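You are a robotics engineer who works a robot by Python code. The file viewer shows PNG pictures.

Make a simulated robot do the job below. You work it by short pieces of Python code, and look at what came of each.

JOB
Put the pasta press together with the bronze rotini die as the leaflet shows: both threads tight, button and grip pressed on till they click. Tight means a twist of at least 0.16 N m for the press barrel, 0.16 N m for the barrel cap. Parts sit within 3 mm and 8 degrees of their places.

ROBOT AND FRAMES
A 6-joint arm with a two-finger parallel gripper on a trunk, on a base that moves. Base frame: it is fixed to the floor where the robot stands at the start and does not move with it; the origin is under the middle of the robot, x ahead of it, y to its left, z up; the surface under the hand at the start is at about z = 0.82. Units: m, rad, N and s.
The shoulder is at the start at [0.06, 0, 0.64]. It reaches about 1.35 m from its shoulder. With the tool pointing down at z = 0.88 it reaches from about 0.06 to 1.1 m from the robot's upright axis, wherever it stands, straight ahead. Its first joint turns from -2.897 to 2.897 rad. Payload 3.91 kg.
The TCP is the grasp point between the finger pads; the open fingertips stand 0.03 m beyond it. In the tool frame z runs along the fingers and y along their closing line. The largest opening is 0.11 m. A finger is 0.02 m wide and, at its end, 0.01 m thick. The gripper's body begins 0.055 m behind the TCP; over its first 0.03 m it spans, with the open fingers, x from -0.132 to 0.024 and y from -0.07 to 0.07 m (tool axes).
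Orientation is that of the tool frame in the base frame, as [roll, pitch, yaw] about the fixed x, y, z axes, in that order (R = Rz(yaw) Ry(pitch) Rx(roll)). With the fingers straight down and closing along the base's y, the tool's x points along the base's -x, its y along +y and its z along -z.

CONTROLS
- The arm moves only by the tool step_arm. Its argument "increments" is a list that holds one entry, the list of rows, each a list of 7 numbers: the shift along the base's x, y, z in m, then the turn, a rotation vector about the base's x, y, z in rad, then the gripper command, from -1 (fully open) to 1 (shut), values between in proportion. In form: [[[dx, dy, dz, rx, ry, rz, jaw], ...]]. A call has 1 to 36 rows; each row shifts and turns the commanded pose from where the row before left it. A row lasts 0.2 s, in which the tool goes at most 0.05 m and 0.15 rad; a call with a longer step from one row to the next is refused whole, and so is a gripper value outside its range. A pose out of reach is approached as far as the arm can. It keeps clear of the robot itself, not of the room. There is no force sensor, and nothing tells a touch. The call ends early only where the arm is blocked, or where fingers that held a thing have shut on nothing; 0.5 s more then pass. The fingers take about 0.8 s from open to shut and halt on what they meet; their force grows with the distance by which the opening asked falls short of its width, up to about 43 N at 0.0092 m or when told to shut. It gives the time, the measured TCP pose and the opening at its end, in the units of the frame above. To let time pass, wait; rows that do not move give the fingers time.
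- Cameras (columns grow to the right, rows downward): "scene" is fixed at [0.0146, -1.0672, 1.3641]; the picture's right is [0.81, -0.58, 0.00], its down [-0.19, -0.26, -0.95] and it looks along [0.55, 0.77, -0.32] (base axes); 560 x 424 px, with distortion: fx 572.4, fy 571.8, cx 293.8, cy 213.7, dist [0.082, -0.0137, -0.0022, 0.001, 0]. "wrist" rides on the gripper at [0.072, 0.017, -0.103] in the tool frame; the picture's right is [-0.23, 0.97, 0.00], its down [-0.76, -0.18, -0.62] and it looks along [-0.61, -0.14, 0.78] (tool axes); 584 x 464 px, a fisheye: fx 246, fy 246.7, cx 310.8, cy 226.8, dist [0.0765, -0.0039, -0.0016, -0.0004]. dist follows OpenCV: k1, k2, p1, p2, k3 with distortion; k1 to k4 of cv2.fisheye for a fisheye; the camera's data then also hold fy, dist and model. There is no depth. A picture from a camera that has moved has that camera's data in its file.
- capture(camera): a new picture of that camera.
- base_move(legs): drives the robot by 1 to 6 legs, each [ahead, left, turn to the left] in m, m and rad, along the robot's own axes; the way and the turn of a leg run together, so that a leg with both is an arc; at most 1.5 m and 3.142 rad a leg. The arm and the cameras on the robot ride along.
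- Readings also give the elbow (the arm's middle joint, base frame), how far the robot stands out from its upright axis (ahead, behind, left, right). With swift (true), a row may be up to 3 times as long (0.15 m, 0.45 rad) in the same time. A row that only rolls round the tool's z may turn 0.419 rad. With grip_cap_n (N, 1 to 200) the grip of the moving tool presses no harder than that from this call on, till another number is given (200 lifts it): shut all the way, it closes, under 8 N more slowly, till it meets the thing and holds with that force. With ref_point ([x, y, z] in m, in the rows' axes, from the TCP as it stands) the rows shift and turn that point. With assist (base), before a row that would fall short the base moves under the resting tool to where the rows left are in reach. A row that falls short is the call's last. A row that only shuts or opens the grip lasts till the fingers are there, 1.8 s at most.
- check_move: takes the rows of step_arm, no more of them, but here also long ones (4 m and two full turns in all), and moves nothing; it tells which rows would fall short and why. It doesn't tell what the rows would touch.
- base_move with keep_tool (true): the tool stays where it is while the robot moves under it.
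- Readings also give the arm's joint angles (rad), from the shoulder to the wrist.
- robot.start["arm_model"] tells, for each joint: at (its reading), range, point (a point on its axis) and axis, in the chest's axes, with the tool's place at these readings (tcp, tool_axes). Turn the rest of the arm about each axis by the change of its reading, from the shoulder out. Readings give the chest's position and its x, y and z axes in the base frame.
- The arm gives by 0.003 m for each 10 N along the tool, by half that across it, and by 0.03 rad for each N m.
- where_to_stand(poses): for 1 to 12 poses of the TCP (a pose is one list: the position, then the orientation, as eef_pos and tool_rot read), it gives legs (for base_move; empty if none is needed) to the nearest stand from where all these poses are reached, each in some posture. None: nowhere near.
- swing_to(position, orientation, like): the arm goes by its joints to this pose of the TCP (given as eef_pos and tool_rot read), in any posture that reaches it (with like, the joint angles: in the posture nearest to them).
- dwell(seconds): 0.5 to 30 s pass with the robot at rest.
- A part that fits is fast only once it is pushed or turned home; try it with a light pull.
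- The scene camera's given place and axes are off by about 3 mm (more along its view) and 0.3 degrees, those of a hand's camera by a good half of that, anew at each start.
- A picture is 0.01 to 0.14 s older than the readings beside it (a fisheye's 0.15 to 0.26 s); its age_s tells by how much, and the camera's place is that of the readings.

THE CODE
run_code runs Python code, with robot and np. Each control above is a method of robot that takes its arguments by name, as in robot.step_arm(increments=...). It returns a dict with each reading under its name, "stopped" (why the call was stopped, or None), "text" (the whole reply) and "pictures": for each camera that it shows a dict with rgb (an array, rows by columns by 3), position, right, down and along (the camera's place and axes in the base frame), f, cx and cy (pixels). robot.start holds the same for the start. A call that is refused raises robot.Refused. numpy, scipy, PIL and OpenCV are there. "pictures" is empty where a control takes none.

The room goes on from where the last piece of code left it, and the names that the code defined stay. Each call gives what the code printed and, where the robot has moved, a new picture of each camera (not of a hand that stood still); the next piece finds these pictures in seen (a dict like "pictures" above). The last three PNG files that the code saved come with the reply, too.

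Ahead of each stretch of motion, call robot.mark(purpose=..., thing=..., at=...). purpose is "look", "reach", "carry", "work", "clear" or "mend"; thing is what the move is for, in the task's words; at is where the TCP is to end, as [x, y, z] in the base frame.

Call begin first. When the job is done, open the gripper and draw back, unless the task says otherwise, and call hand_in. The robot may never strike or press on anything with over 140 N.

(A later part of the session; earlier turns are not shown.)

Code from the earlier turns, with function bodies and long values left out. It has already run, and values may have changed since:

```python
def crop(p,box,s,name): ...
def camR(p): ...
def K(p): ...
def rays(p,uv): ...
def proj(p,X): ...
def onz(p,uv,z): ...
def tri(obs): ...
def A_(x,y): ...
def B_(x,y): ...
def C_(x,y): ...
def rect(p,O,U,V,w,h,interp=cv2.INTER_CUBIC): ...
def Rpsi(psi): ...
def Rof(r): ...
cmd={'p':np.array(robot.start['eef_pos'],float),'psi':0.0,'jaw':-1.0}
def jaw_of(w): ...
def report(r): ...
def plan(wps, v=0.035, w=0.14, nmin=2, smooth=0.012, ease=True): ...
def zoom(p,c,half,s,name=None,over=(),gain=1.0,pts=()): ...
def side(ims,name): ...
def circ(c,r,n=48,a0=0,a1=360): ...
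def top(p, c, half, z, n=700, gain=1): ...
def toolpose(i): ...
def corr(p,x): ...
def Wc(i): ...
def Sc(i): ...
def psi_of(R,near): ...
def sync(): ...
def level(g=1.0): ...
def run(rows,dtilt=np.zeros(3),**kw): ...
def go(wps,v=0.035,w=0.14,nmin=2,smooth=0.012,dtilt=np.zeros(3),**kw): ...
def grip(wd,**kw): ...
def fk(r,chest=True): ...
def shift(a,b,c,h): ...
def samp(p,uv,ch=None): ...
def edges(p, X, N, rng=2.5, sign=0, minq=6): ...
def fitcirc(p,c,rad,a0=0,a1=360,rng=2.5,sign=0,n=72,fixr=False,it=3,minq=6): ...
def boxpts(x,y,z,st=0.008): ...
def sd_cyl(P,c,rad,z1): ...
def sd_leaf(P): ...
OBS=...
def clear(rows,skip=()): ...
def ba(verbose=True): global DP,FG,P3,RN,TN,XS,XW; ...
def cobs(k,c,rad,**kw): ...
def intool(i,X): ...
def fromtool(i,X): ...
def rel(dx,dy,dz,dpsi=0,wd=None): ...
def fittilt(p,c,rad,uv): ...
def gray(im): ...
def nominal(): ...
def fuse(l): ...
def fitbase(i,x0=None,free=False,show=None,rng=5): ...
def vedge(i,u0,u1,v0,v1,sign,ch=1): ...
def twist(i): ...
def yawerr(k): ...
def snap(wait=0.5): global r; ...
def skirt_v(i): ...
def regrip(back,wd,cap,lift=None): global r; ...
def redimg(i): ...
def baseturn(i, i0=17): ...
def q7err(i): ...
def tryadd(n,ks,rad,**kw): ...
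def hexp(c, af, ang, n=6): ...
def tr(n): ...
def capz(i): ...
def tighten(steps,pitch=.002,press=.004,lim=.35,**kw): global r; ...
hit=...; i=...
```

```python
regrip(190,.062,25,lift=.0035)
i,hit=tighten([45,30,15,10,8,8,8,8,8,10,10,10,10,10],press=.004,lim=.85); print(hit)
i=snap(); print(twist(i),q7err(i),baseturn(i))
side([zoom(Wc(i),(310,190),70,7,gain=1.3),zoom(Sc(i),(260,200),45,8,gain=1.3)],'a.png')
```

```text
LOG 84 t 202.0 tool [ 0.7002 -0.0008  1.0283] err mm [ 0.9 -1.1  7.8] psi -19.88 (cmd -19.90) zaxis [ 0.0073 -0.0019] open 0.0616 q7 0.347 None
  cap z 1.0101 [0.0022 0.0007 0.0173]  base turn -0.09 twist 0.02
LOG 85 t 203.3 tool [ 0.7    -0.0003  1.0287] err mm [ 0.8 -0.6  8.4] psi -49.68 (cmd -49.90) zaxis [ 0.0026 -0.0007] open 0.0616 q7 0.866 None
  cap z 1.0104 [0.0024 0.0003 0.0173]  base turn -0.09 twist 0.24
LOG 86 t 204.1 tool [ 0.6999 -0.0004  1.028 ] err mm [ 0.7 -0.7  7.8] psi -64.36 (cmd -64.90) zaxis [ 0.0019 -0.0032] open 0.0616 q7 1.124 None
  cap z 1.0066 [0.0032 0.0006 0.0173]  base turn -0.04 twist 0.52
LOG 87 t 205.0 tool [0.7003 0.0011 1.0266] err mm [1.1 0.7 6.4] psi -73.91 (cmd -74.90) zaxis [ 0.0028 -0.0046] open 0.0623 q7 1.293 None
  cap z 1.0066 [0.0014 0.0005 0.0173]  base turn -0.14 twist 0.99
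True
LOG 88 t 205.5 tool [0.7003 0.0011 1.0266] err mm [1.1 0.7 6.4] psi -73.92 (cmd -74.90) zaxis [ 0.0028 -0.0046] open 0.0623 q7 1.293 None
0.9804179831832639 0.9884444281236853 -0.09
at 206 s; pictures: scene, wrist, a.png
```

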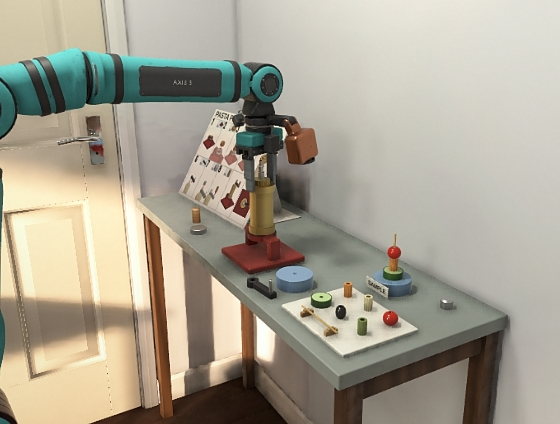

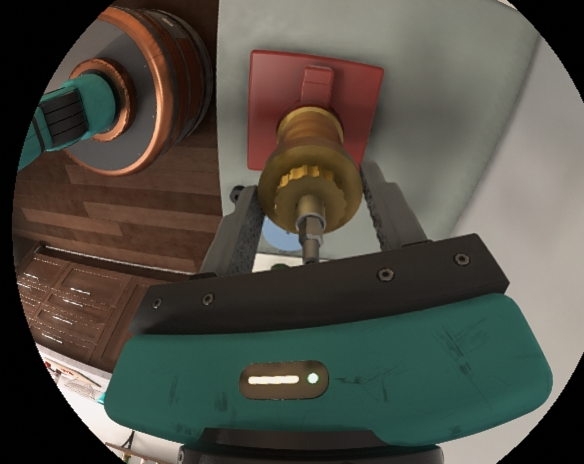

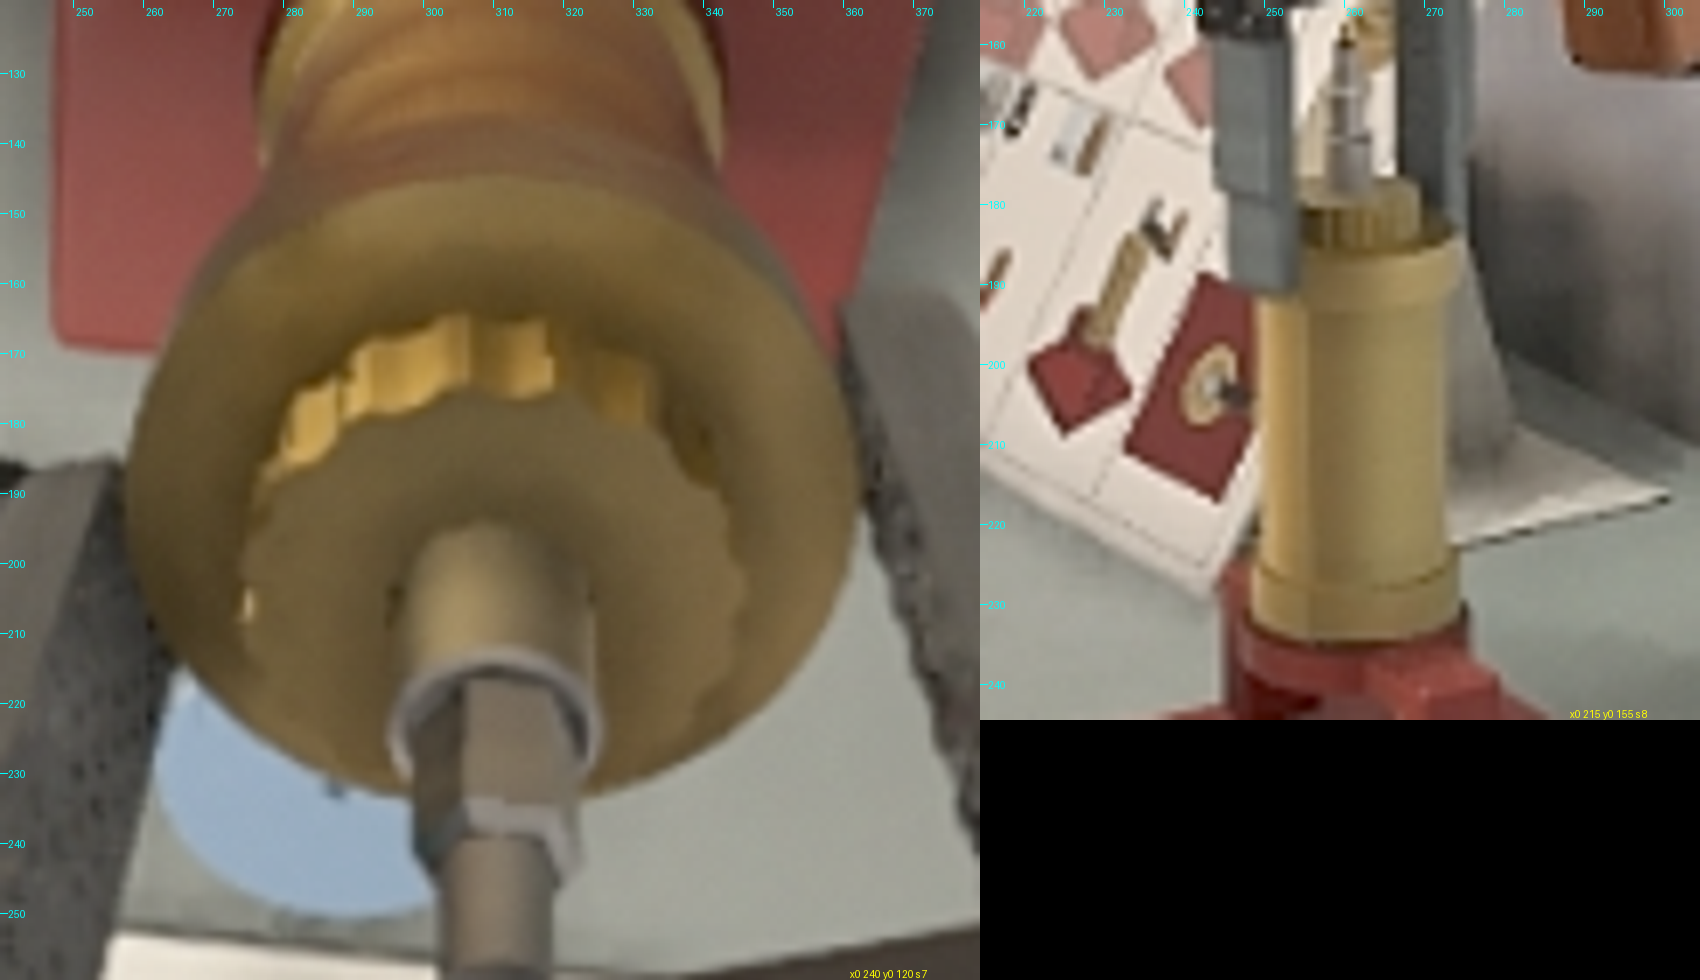

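```python
def axisz(k,uv,ax=(.7,.0003)):
    d=rays(Wc(k),uv)[0]; o=Wc(k)['position']; s=(np.array(ax)-o[:2])@d[:2]/(d[:2]@d[:2]); return o+s*d
ims=[]
for k in (88,59):
    c,rad,uv,e=fitcirc(Wc(k),(.7,.0005,1.0355),.007,rng=3); print(k,c,rad,e)
    ims.append(top(Wc(k),(.7,.0005),.012,1.0485,600,gain=1.3))
side(ims,'a.png')
for k,a,b in [(88,(306,233.9),(317.9,234.2)),(59,(304.3,215.4),(315.6,215.6)),(53,(302.5,211.6),(313.3,211.6))]:
    A,B=onz(Wc(k),[a,b],1.0485 if k>53 else .958); print(k,A,B,np.linalg.norm(A-B),(np.degrees(np.arctan2(*(B-A)[1::-1]))+90)%60-120)
side([top(Wc(k),(.601,-.148),.05,.8333,700,gain=1.8) for k in (11,32)],'b.png')
print(P3['hub'],P3['pin'],np.degrees(np.arctan2(*(P3['pin']-P3['hub'])[1::-1])))
```

```text
88 [0.7003 0.0005 1.0355] 0.0074432754964357615 0.20967862115755034
59 [0.7    0.0003 1.0355] 0.00675462266951778 0.10377348758512564
88 [0.6986 0.007  1.0485] [0.7038 0.007  1.0485] 0.0051969656684795066 -89.1464435280385
59 [ 0.7059 -0.0005  1.0485] [ 0.7027 -0.0049  1.0485] 0.005405801264889856 -96.49996195476753
53 [0.6811 0.128  0.958 ] [0.6759 0.1285 0.958 ] 0.005293331297875642 -95.31396562761898
[ 0.6013 -0.1132  0.8333] [ 0.6022 -0.181   0.8574] -89.28516520227535
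at 206 s; pictures: a.png, b.png
```

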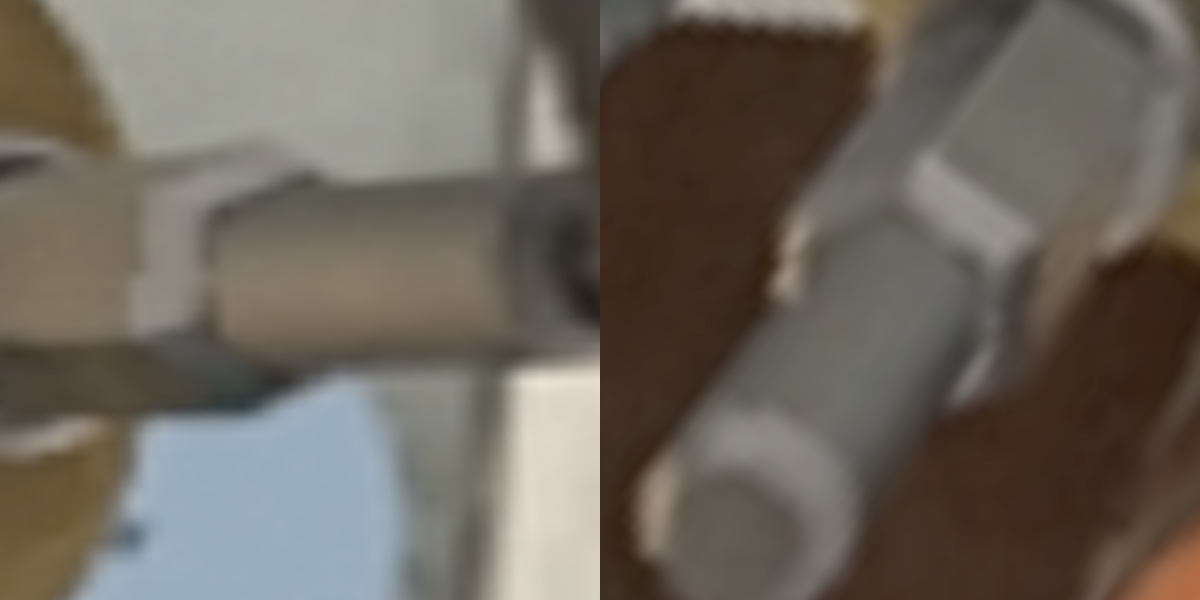

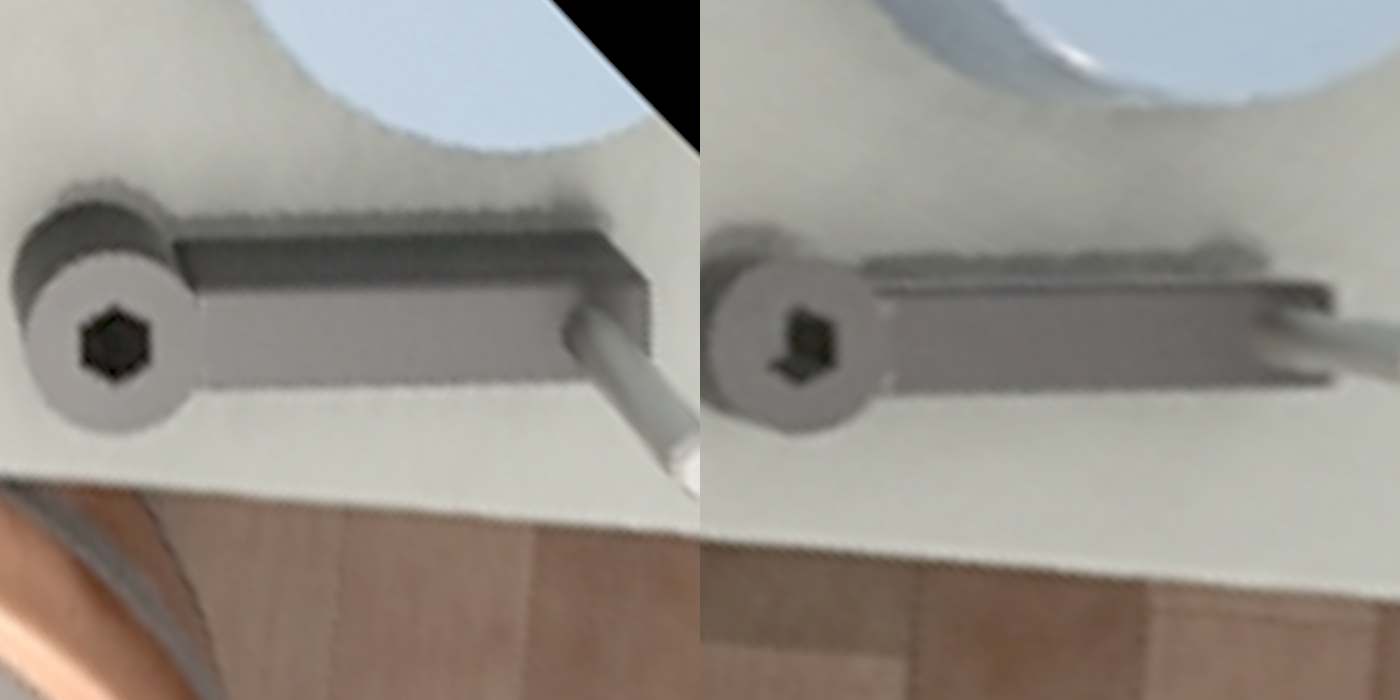

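```python
OBS['barrel']=((.7002,.0003),.031,1.007); OBS['knob']=((.7002,.0003),.02,1.019); OBS['base']=((.7,0),.075,.888)
robot.mark(purpose='clear',thing='barrel cap',at=[0.705,-0.06,1.05])
r=run([[0,0,.004,0,0,0.01,jaw_of(.058)],[0,0,.0024,0,0,0.007,jaw_of(.076)],[0,0,0.002,0,0,0,jaw_of(.088)]])
print(r['opening']); assert r['opening']>.078
rows=plan([(0.704,-0.03,1.045,-78,.088),(0.69,-0.09,1.04,-82,.08),(0.61,-0.138,0.95,-88,.04),(0.6019,-0.1402,0.90,-88.8,.032),(0.6019,-0.1402,0.875,-88.8,.032)],smooth=.015)
if clear(rows)>0.004:
    robot.mark(purpose='reach',thing='crank',at=[0.602,-0.140,0.853])
    r=run(rows,grip_cap_n=200); i=snap()
    c,rad,uv,e=fitcirc(Wc(i),P3['hub'],.013,a0=150,a1=390,rng=3); print(c,rad,e)
    side([zoom(Wc(i),(310,160),70,6,gain=1.8),top(Wc(i),(.601,-.14),.05,.8333,700,gain=1.8)],'a.png')
    zoom(Sc(i),(260,200),45,8,'b.png',gain=1.2)
```

```text
0.0884
11 rows; clearances {'blue': (0.007, 'fing', 10), 'barrel': (0.011, 'fing', 0), 'rod': (0.028, 'cam', 5), 'knob': (0.022, 'fing', 0)}
LOG 89 t 209.7 tool [ 0.6019 -0.1398  0.8794] err mm [-0.   0.4  4.4] psi -88.64 (cmd -88.80) zaxis [ 0.0015 -0.0016] open 0.0309 q7 1.293 None
[ 0.6016 -0.1132  0.8333] 0.013086795554449143 0.06742599537690533
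at 210 s; pictures: scene, wrist, a.png, b.png
```

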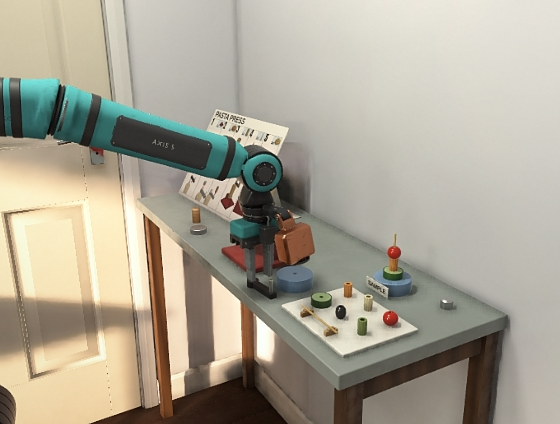

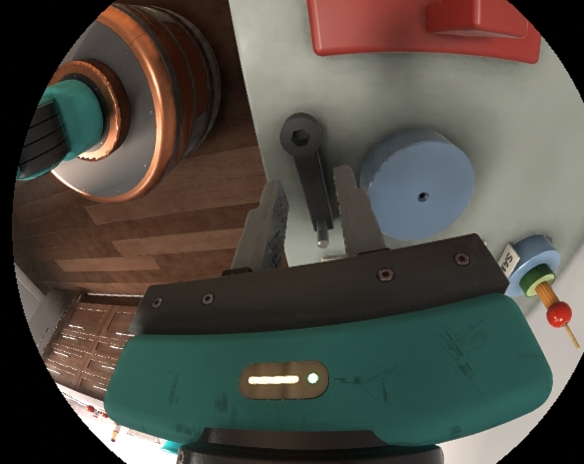

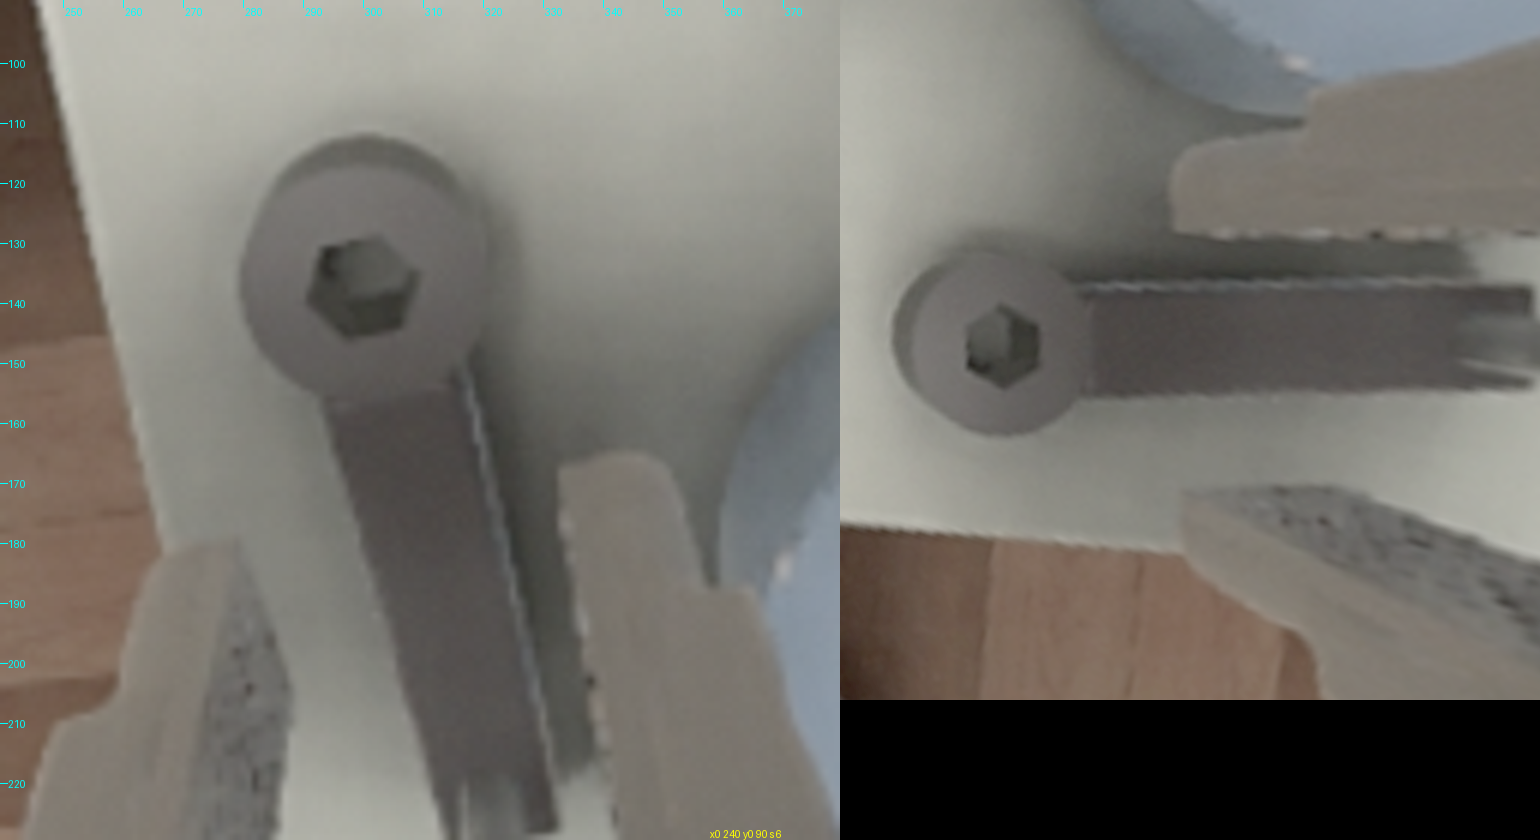

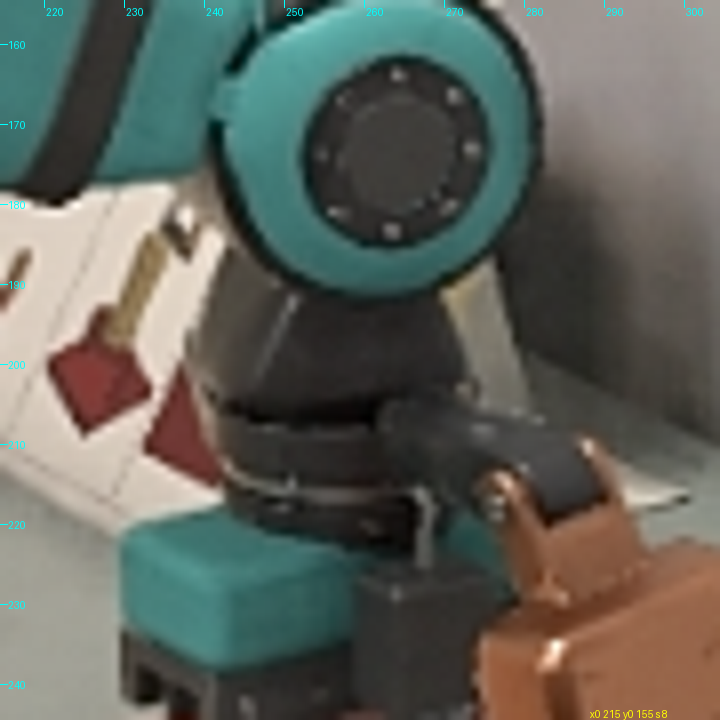

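```python
sync()
r=go([(0.6021,-0.1398,0.8527,-88.8,.027)],v=.011); i=snap(0)
if abs(toolpose(i)[0][2]-.8527)<.002:
    r=grip(0); i=snap()
    c,rad,uv,e=fitcirc(Wc(i),P3['hub'],.013,a0=150,a1=390,rng=3); print(c,rad,e,intool(i,c)); HUB=intool(i,c); iC=i
    side([zoom(Wc(i),(310,190),75,6,gain=1.8,pts=uv)],'a.png')
```

```text
LOG 90 t 211.1 tool [ 0.6028 -0.1401  0.8516] err mm [ 0.7 -0.3 -1.1] psi -88.68 (cmd -88.80) zaxis [-0.0005 -0.0011] open 0.0281 q7 1.295 None
LOG 91 t 212.1 tool [ 0.6027 -0.1394  0.8521] err mm [ 0.6  0.4 -0.6] psi -88.67 (cmd -88.80) zaxis [-0.0012 -0.    ] open 0.0148 q7 1.295 None
[ 0.6019 -0.1134  0.8333] 0.013055285315921868 0.10503953818814196 [ 0.026  -0.0002  0.0189]
at 212 s; pictures: scene, wrist, a.png
```

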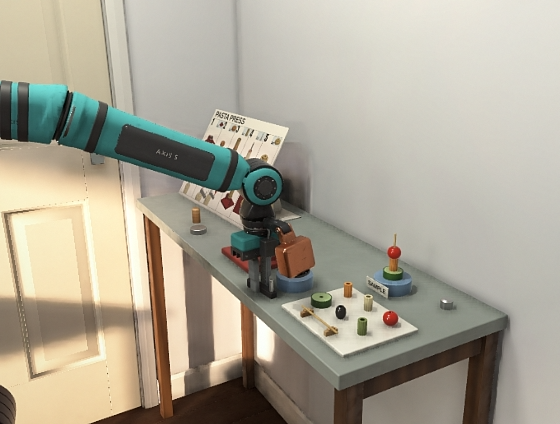

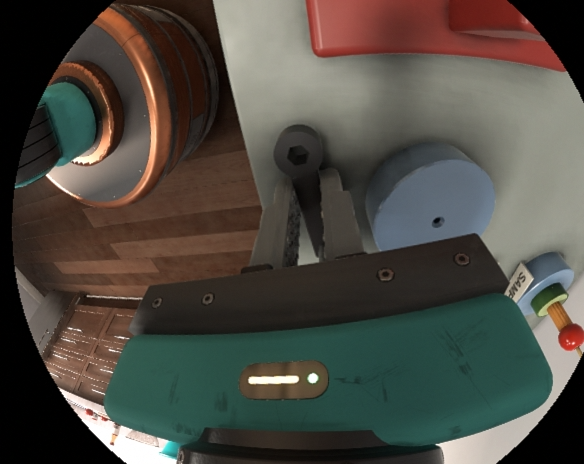

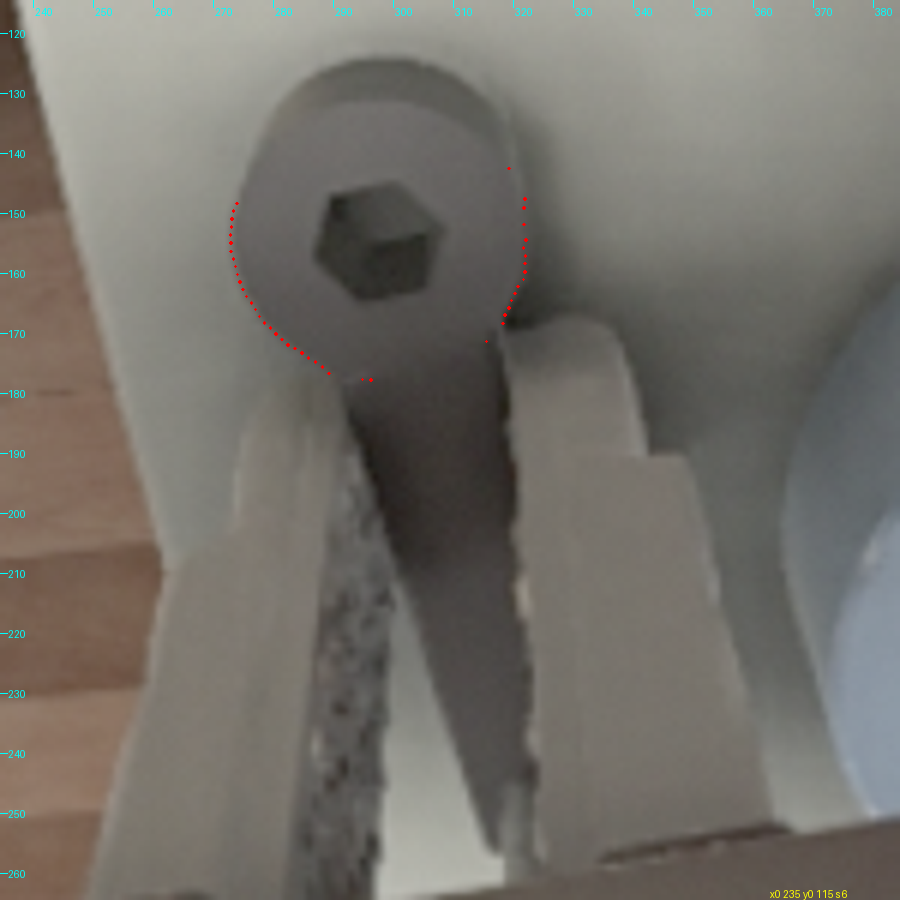

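```python
sync()
rows=plan([(0.602,-0.139,0.92,-89),(0.63,-0.115,1.05,-92),(0.686,-0.058,1.10,-95)],v=.032,smooth=.025)
if clear(rows)>0.004:
    robot.mark(purpose='carry',thing='crank',at=[0.698,-0.0255,1.067])
    r=run(rows); i=snap()
    c,rad,uv,e=fitcirc(Wc(i),fromtool(i,HUB),.013,a0=150,a1=390,rng=3); print(c,rad,e,intool(i,c))
    side([zoom(Wc(i),(300,125),60,7,gain=1.3),top(Wc(i),(.7,.0005),.012,1.0475,720,gain=1.3)],'a.png')
```

```text
11 rows; clearances {'blue': (0.021, 'fing', 0), 'barrel': (0.039, 'cam', 2)}
LOG 92 t 215.4 tool [ 0.6843 -0.059   1.0998] err mm [-1.7 -1.  -0.2] psi -95.14 (cmd -95.00) zaxis [ 0.0001 -0.0021] open 0.0148 q7 1.567 None
[ 0.6865 -0.0329  1.0809] 0.012972528192500112 0.05495415125038143 [ 0.0262 -0.0002  0.0189]
at 215 s; pictures: scene, wrist, a.png
```

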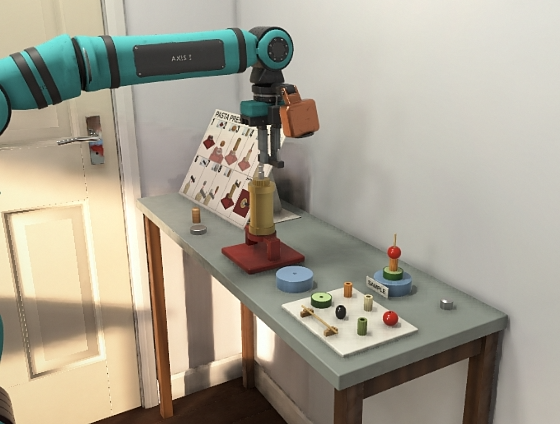

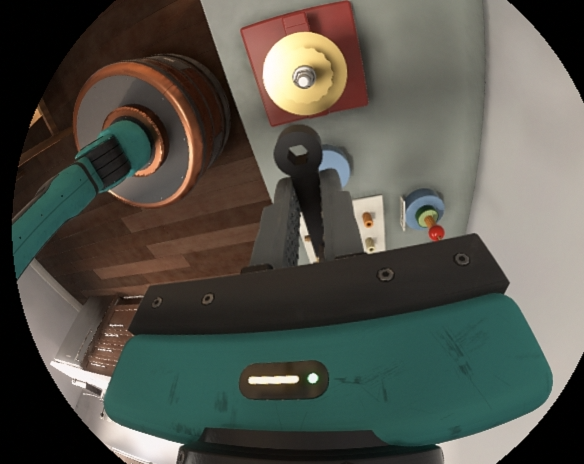

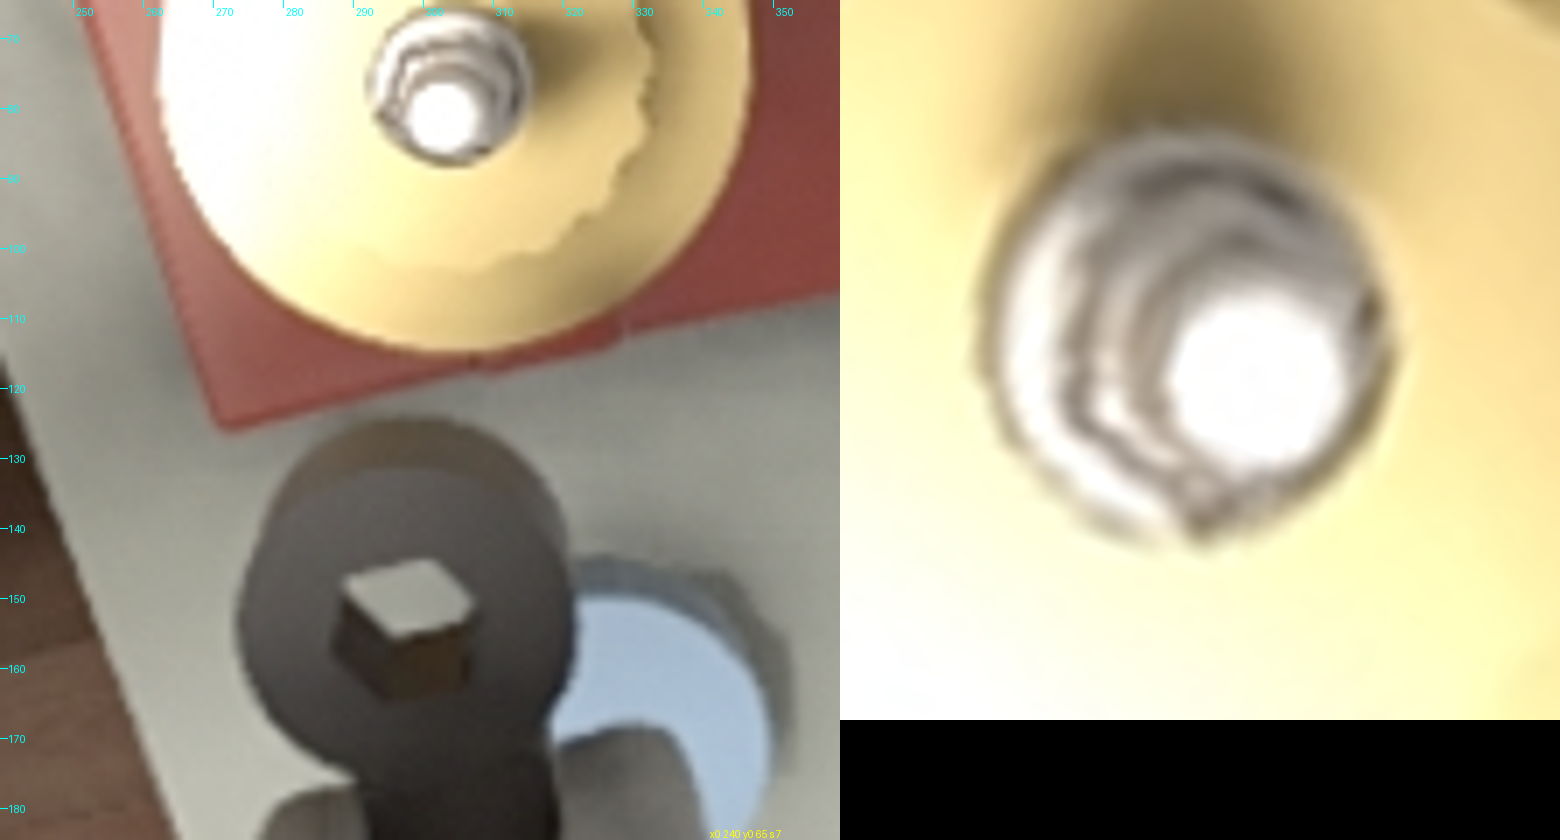

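```python
tip=onz(Wc(92),(302.8,81.3),1.0605); print(tip); print(fitcirc(Wc(92),(.7,.0005,1.035),.007,rng=2)[:2],fitcirc(Wc(92),(.7,.0005,1.0067),.031,rng=3)[:2])
HUB=np.array([.0261,-.0002,.0189])
off=Rpsi(np.radians(-95.4))@HUB
sync()
r=go([(tip[0]-off[0],tip[1]-off[1]-.004,1.0995,-95.4),(tip[0]-off[0],tip[1]-off[1],1.0965,-95.4)],v=.012,smooth=.002); i=snap()
h=fromtool(i,HUB); hb=fromtool(i,HUB+[0,0,.0127]); print(h,hb)
side([zoom(Wc(i),(297,140),35,12,gain=1.3,over=[hexp(h,.0106,-95.4,3),hexp(hb,.0106,-95.4,3),circ((hb[0],hb[1],1.06),.0036,20)]),zoom(Sc(i),(262,165),20,16,gain=1.3)],'a.png')
print(fitcirc(Wc(i),(.7,.0005,1.0067),.031,a0=-40,a1=200,rng=3)[:2])
```

```text
[ 0.7001 -0.0002  1.0605]
(array([ 0.6999, -0.0005,  1.035 ]), np.float64(0.006997718937050447)) (array([ 0.6996, -0.0005,  1.0067]), np.float64(0.031161134612444838))
LOG 93 t 217.2 tool [ 0.7006 -0.0258  1.0966] err mm [2.8 0.4 0.1] psi -95.64 (cmd -95.40) zaxis [ 0.0011 -0.0037] open 0.0148 q7 1.63 None
[0.703  0.0001 1.0776] [0.703  0.0001 1.0649]
(array([0.7008, 0.0002, 1.0067]), np.float64(0.031061341124915556))
at 217 s; pictures: scene, wrist, a.png
```

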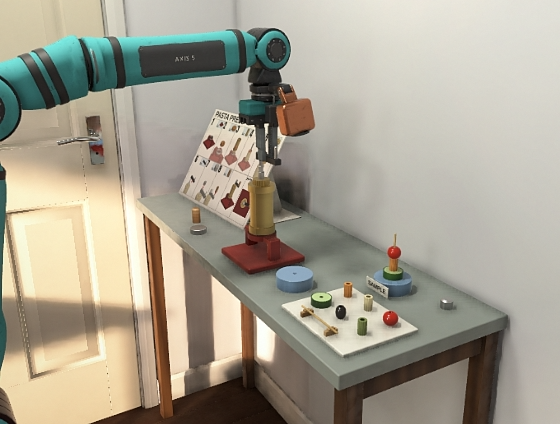

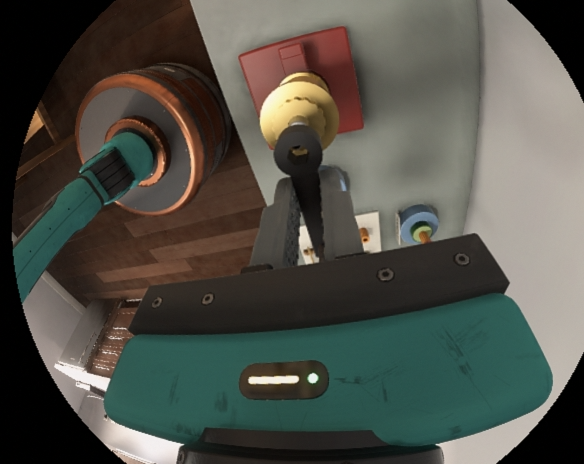

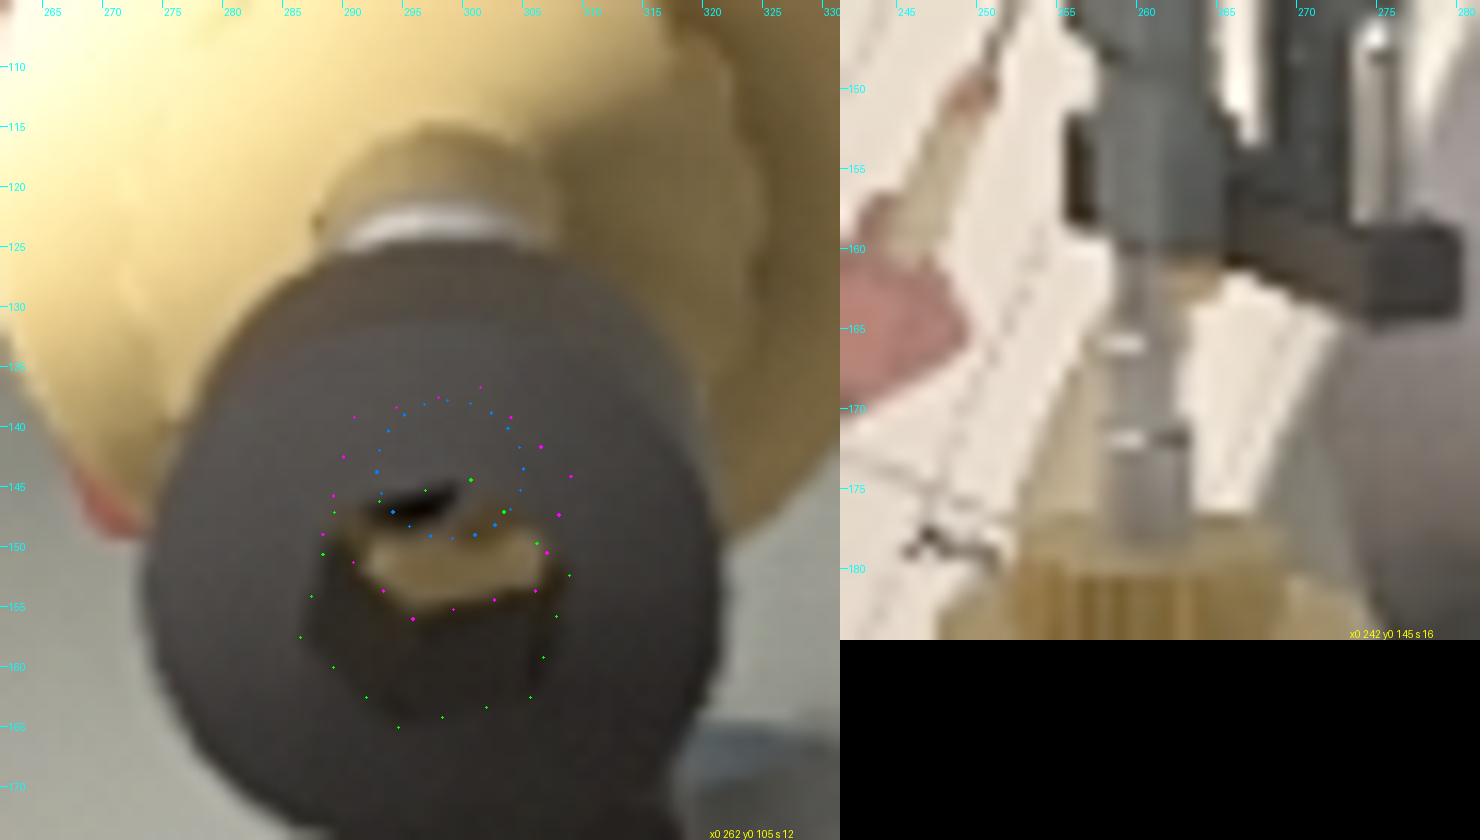

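```python
sync()
r=go([rel(-.0018,.0003,-.002),rel(-.0018,.0003,-.013)],v=.003,smooth=.001); i=snap()
def showhub(i):
    h=fromtool(i,HUB); hb=fromtool(i,HUB+[0,0,.0127]); print('hub',h,hb)
    side([zoom(Wc(i),(297,145),30,14,gain=1.5,over=[hexp(h,.0104,-95.4,3),circ((hb[0],hb[1],1.06),.0036,20)]),zoom(Sc(i),(265,165),20,16,gain=1.3)],'a.png')
    print('cap',fitcirc(Wc(i),(.7,.0005,1.0067),.031,a0=-40,a1=200,rng=3)[:2])
HUB=np.array([.0262,-.0004,.0189]); showhub(i)
```

```text
LOG 94 t 219.4 tool [ 0.6988 -0.0256  1.0842] err mm [-0.1 -0.2  0.6] psi -95.66 (cmd -95.64) zaxis [ 0.0003 -0.0048] open 0.0148 q7 1.63 None
hub [0.701  0.0004 1.0652] [0.701  0.0003 1.0525]
cap (array([ 0.7004, -0.0001,  1.0067]), np.float64(0.031145801849132376))
at 219 s; pictures: scene, wrist, a.png
```

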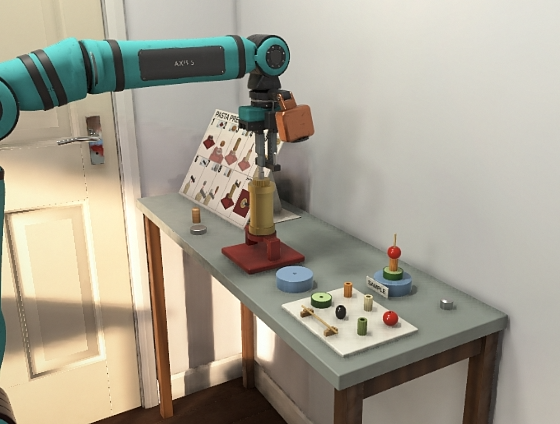

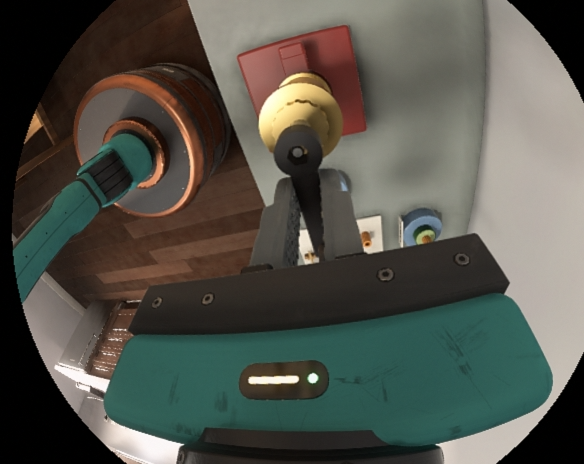

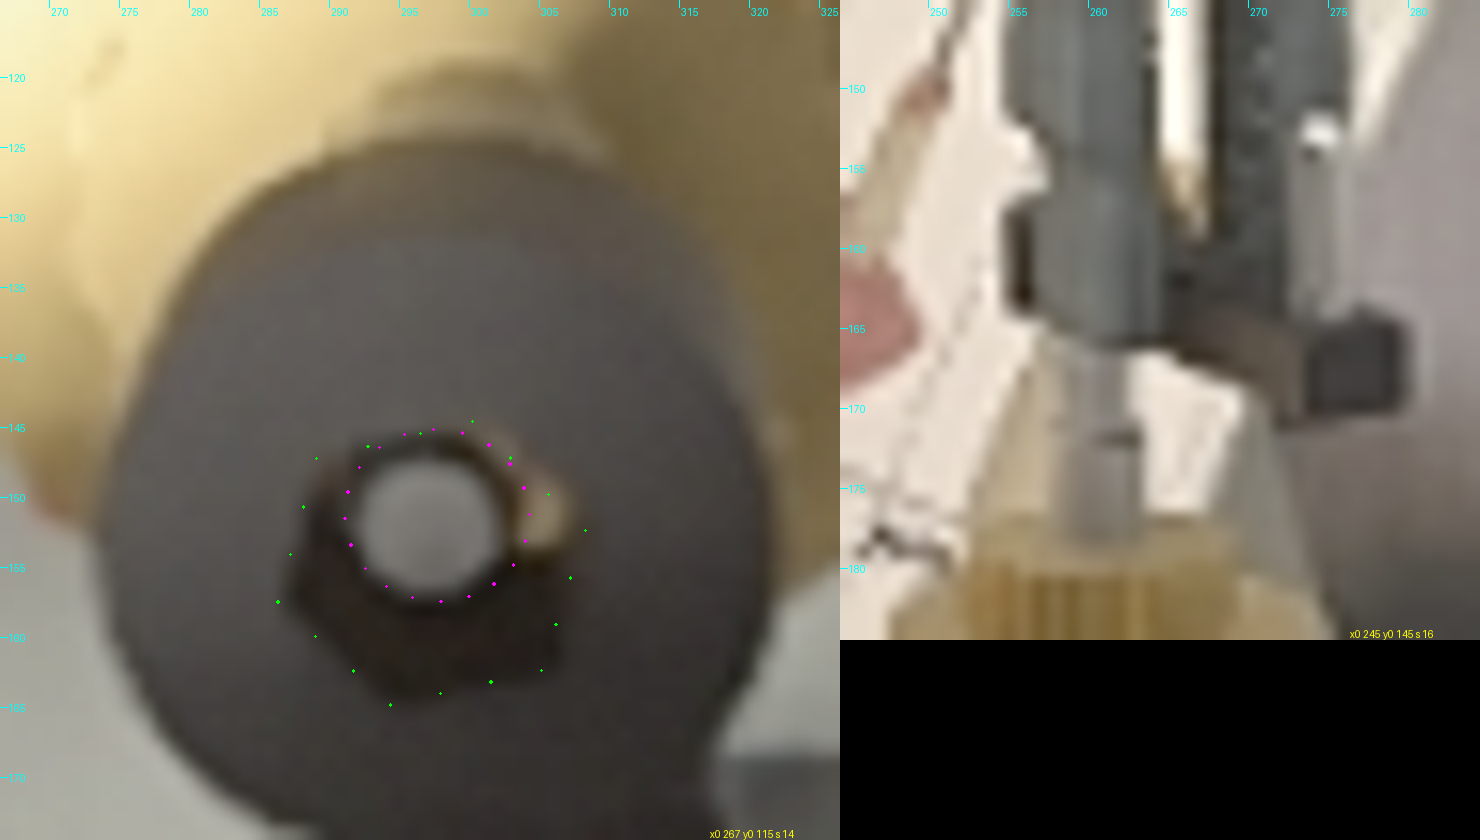

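```python
r=go([rel(-.0004,-.0001,-.002),rel(-.0004,-.0001,-.0095)],v=.003,smooth=.001); i=snap(0)
if toolpose(i)[0][2]-cmd['p'][2]<.002:
    r=go([(cmd['p'][0],cmd['p'][1],1.0643,np.degrees(cmd['psi']))],v=.003)
i=snap(); showhub(i)
```

```text
LOG 95 t 220.8 tool [ 0.6979 -0.0255  1.0753] err mm [-0.5  0.1  1.3] psi -95.60 (cmd -95.64) zaxis [ 0.0007 -0.0058] open 0.0148 q7 1.63 None
LOG 96 t 222.5 tool [ 0.6978 -0.0251  1.0673] err mm [-0.7  0.5  3. ] psi -95.69 (cmd -95.64) zaxis [ 0.0016 -0.0016] open 0.0148 q7 1.63 None
hub [0.7    0.001  1.0483] [0.7    0.0009 1.0356]
cap (array([0.6998, 0.0003, 1.0067]), np.float64(0.031184182913758487))
at 223 s; pictures: scene, wrist, a.png
```

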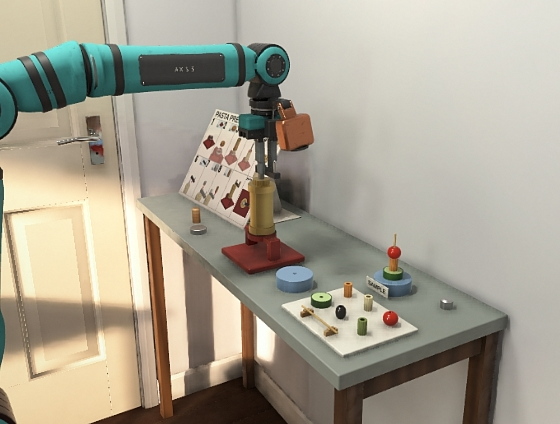

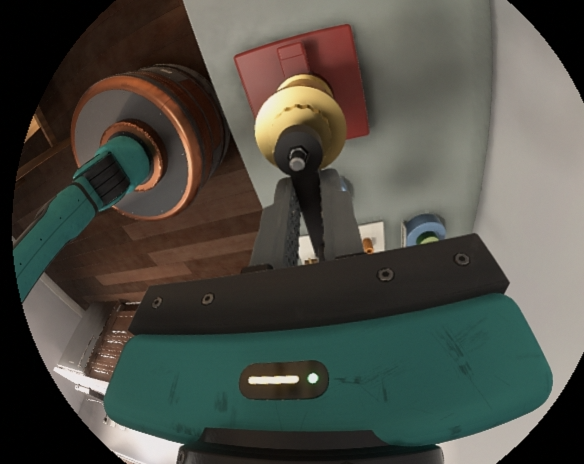

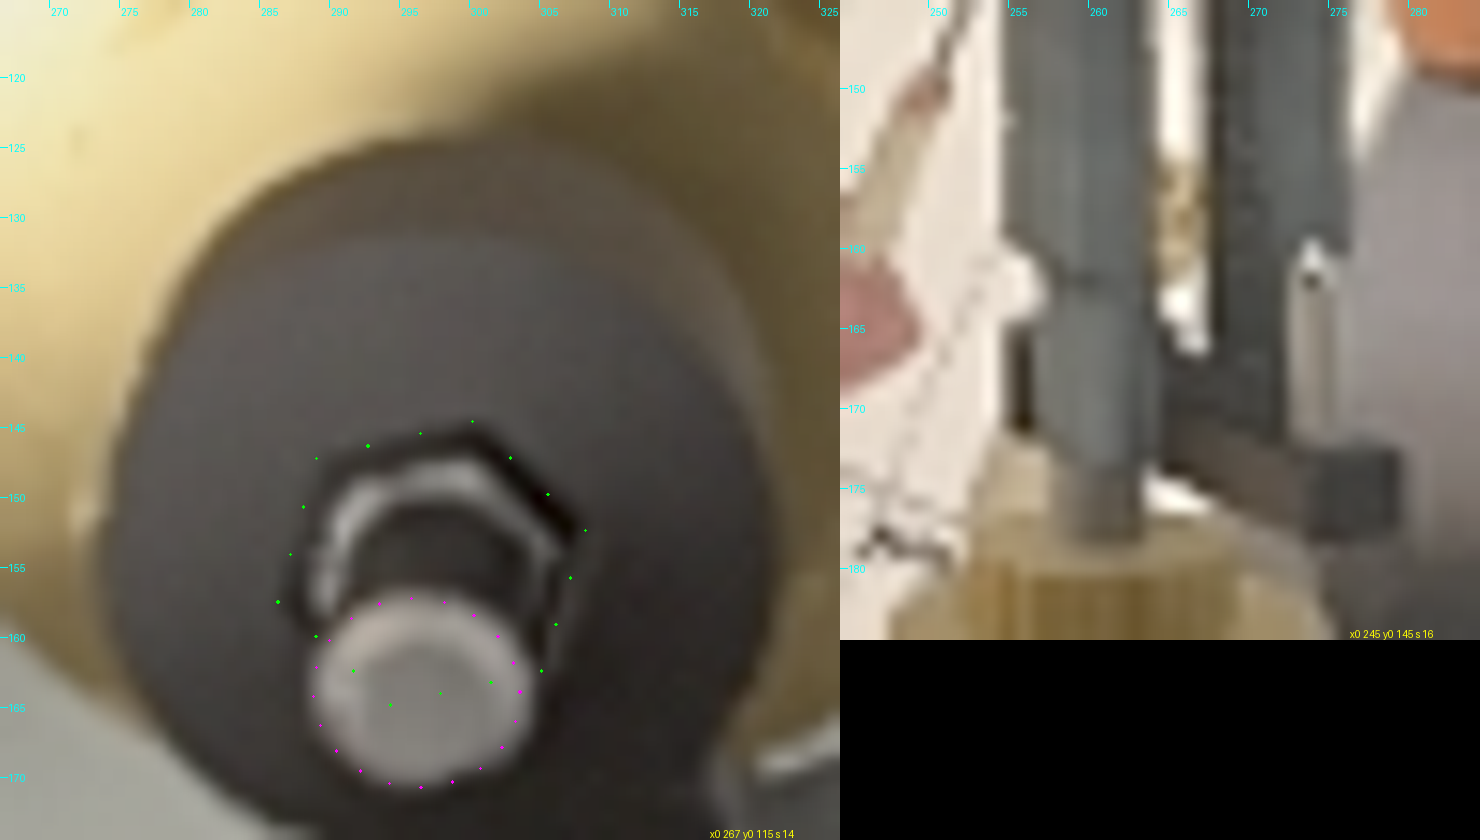

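```python
side([zoom(Wc(72),(157,273),15,14),zoom(Wc(0),(225,257),15,14),zoom(Sc(0),(446,304),15,14)],'a.png')
print(onz(Sc(0),(446.3,301),.836),onz(Wc(72),(156,273.5),.836))
def toolray(k,uv,x):
    t,R=toolpose(k); d=rays(Wc(k),uv)[0]@R; o=(Wc(k)['position']-t)@R; return o+d*(x-o[0])/d[0]
for uv in [(509,283),(477,234),(128,331),(150,285)]: print(toolray(96,uv,.02),toolray(96,uv,.024))
print('table back edge (scene)',onz(Sc(0),[(507.5,315.5),(440,279),(400,259.5)],.8205))
side([top(Wc(k),(.85,-.3),.25,.8205,700) for k in (92,30)],'b.png')
zoom(Sc(0),(490,320),60,7,'c.png',gain=1.2)
```

```text
[ 0.8552 -0.4262  0.836 ] [ 0.8416 -0.4141  0.836 ]
[ 0.02    0.0572 -0.0729] [ 0.024   0.0542 -0.0752]
[ 0.02    0.0573 -0.0537] [ 0.024   0.0544 -0.0574]
[ 0.02   -0.0579 -0.0735] [ 0.024  -0.0522 -0.0757]
[ 0.02   -0.0581 -0.0531] [ 0.024  -0.0524 -0.0569]
table back edge (scene) [[ 0.9278 -0.5137  0.8205]
 [ 0.9512 -0.3309  0.8205]
 [ 0.959  -0.2039  0.8205]]
at 223 s; pictures: a.png, b.png, c.png
```

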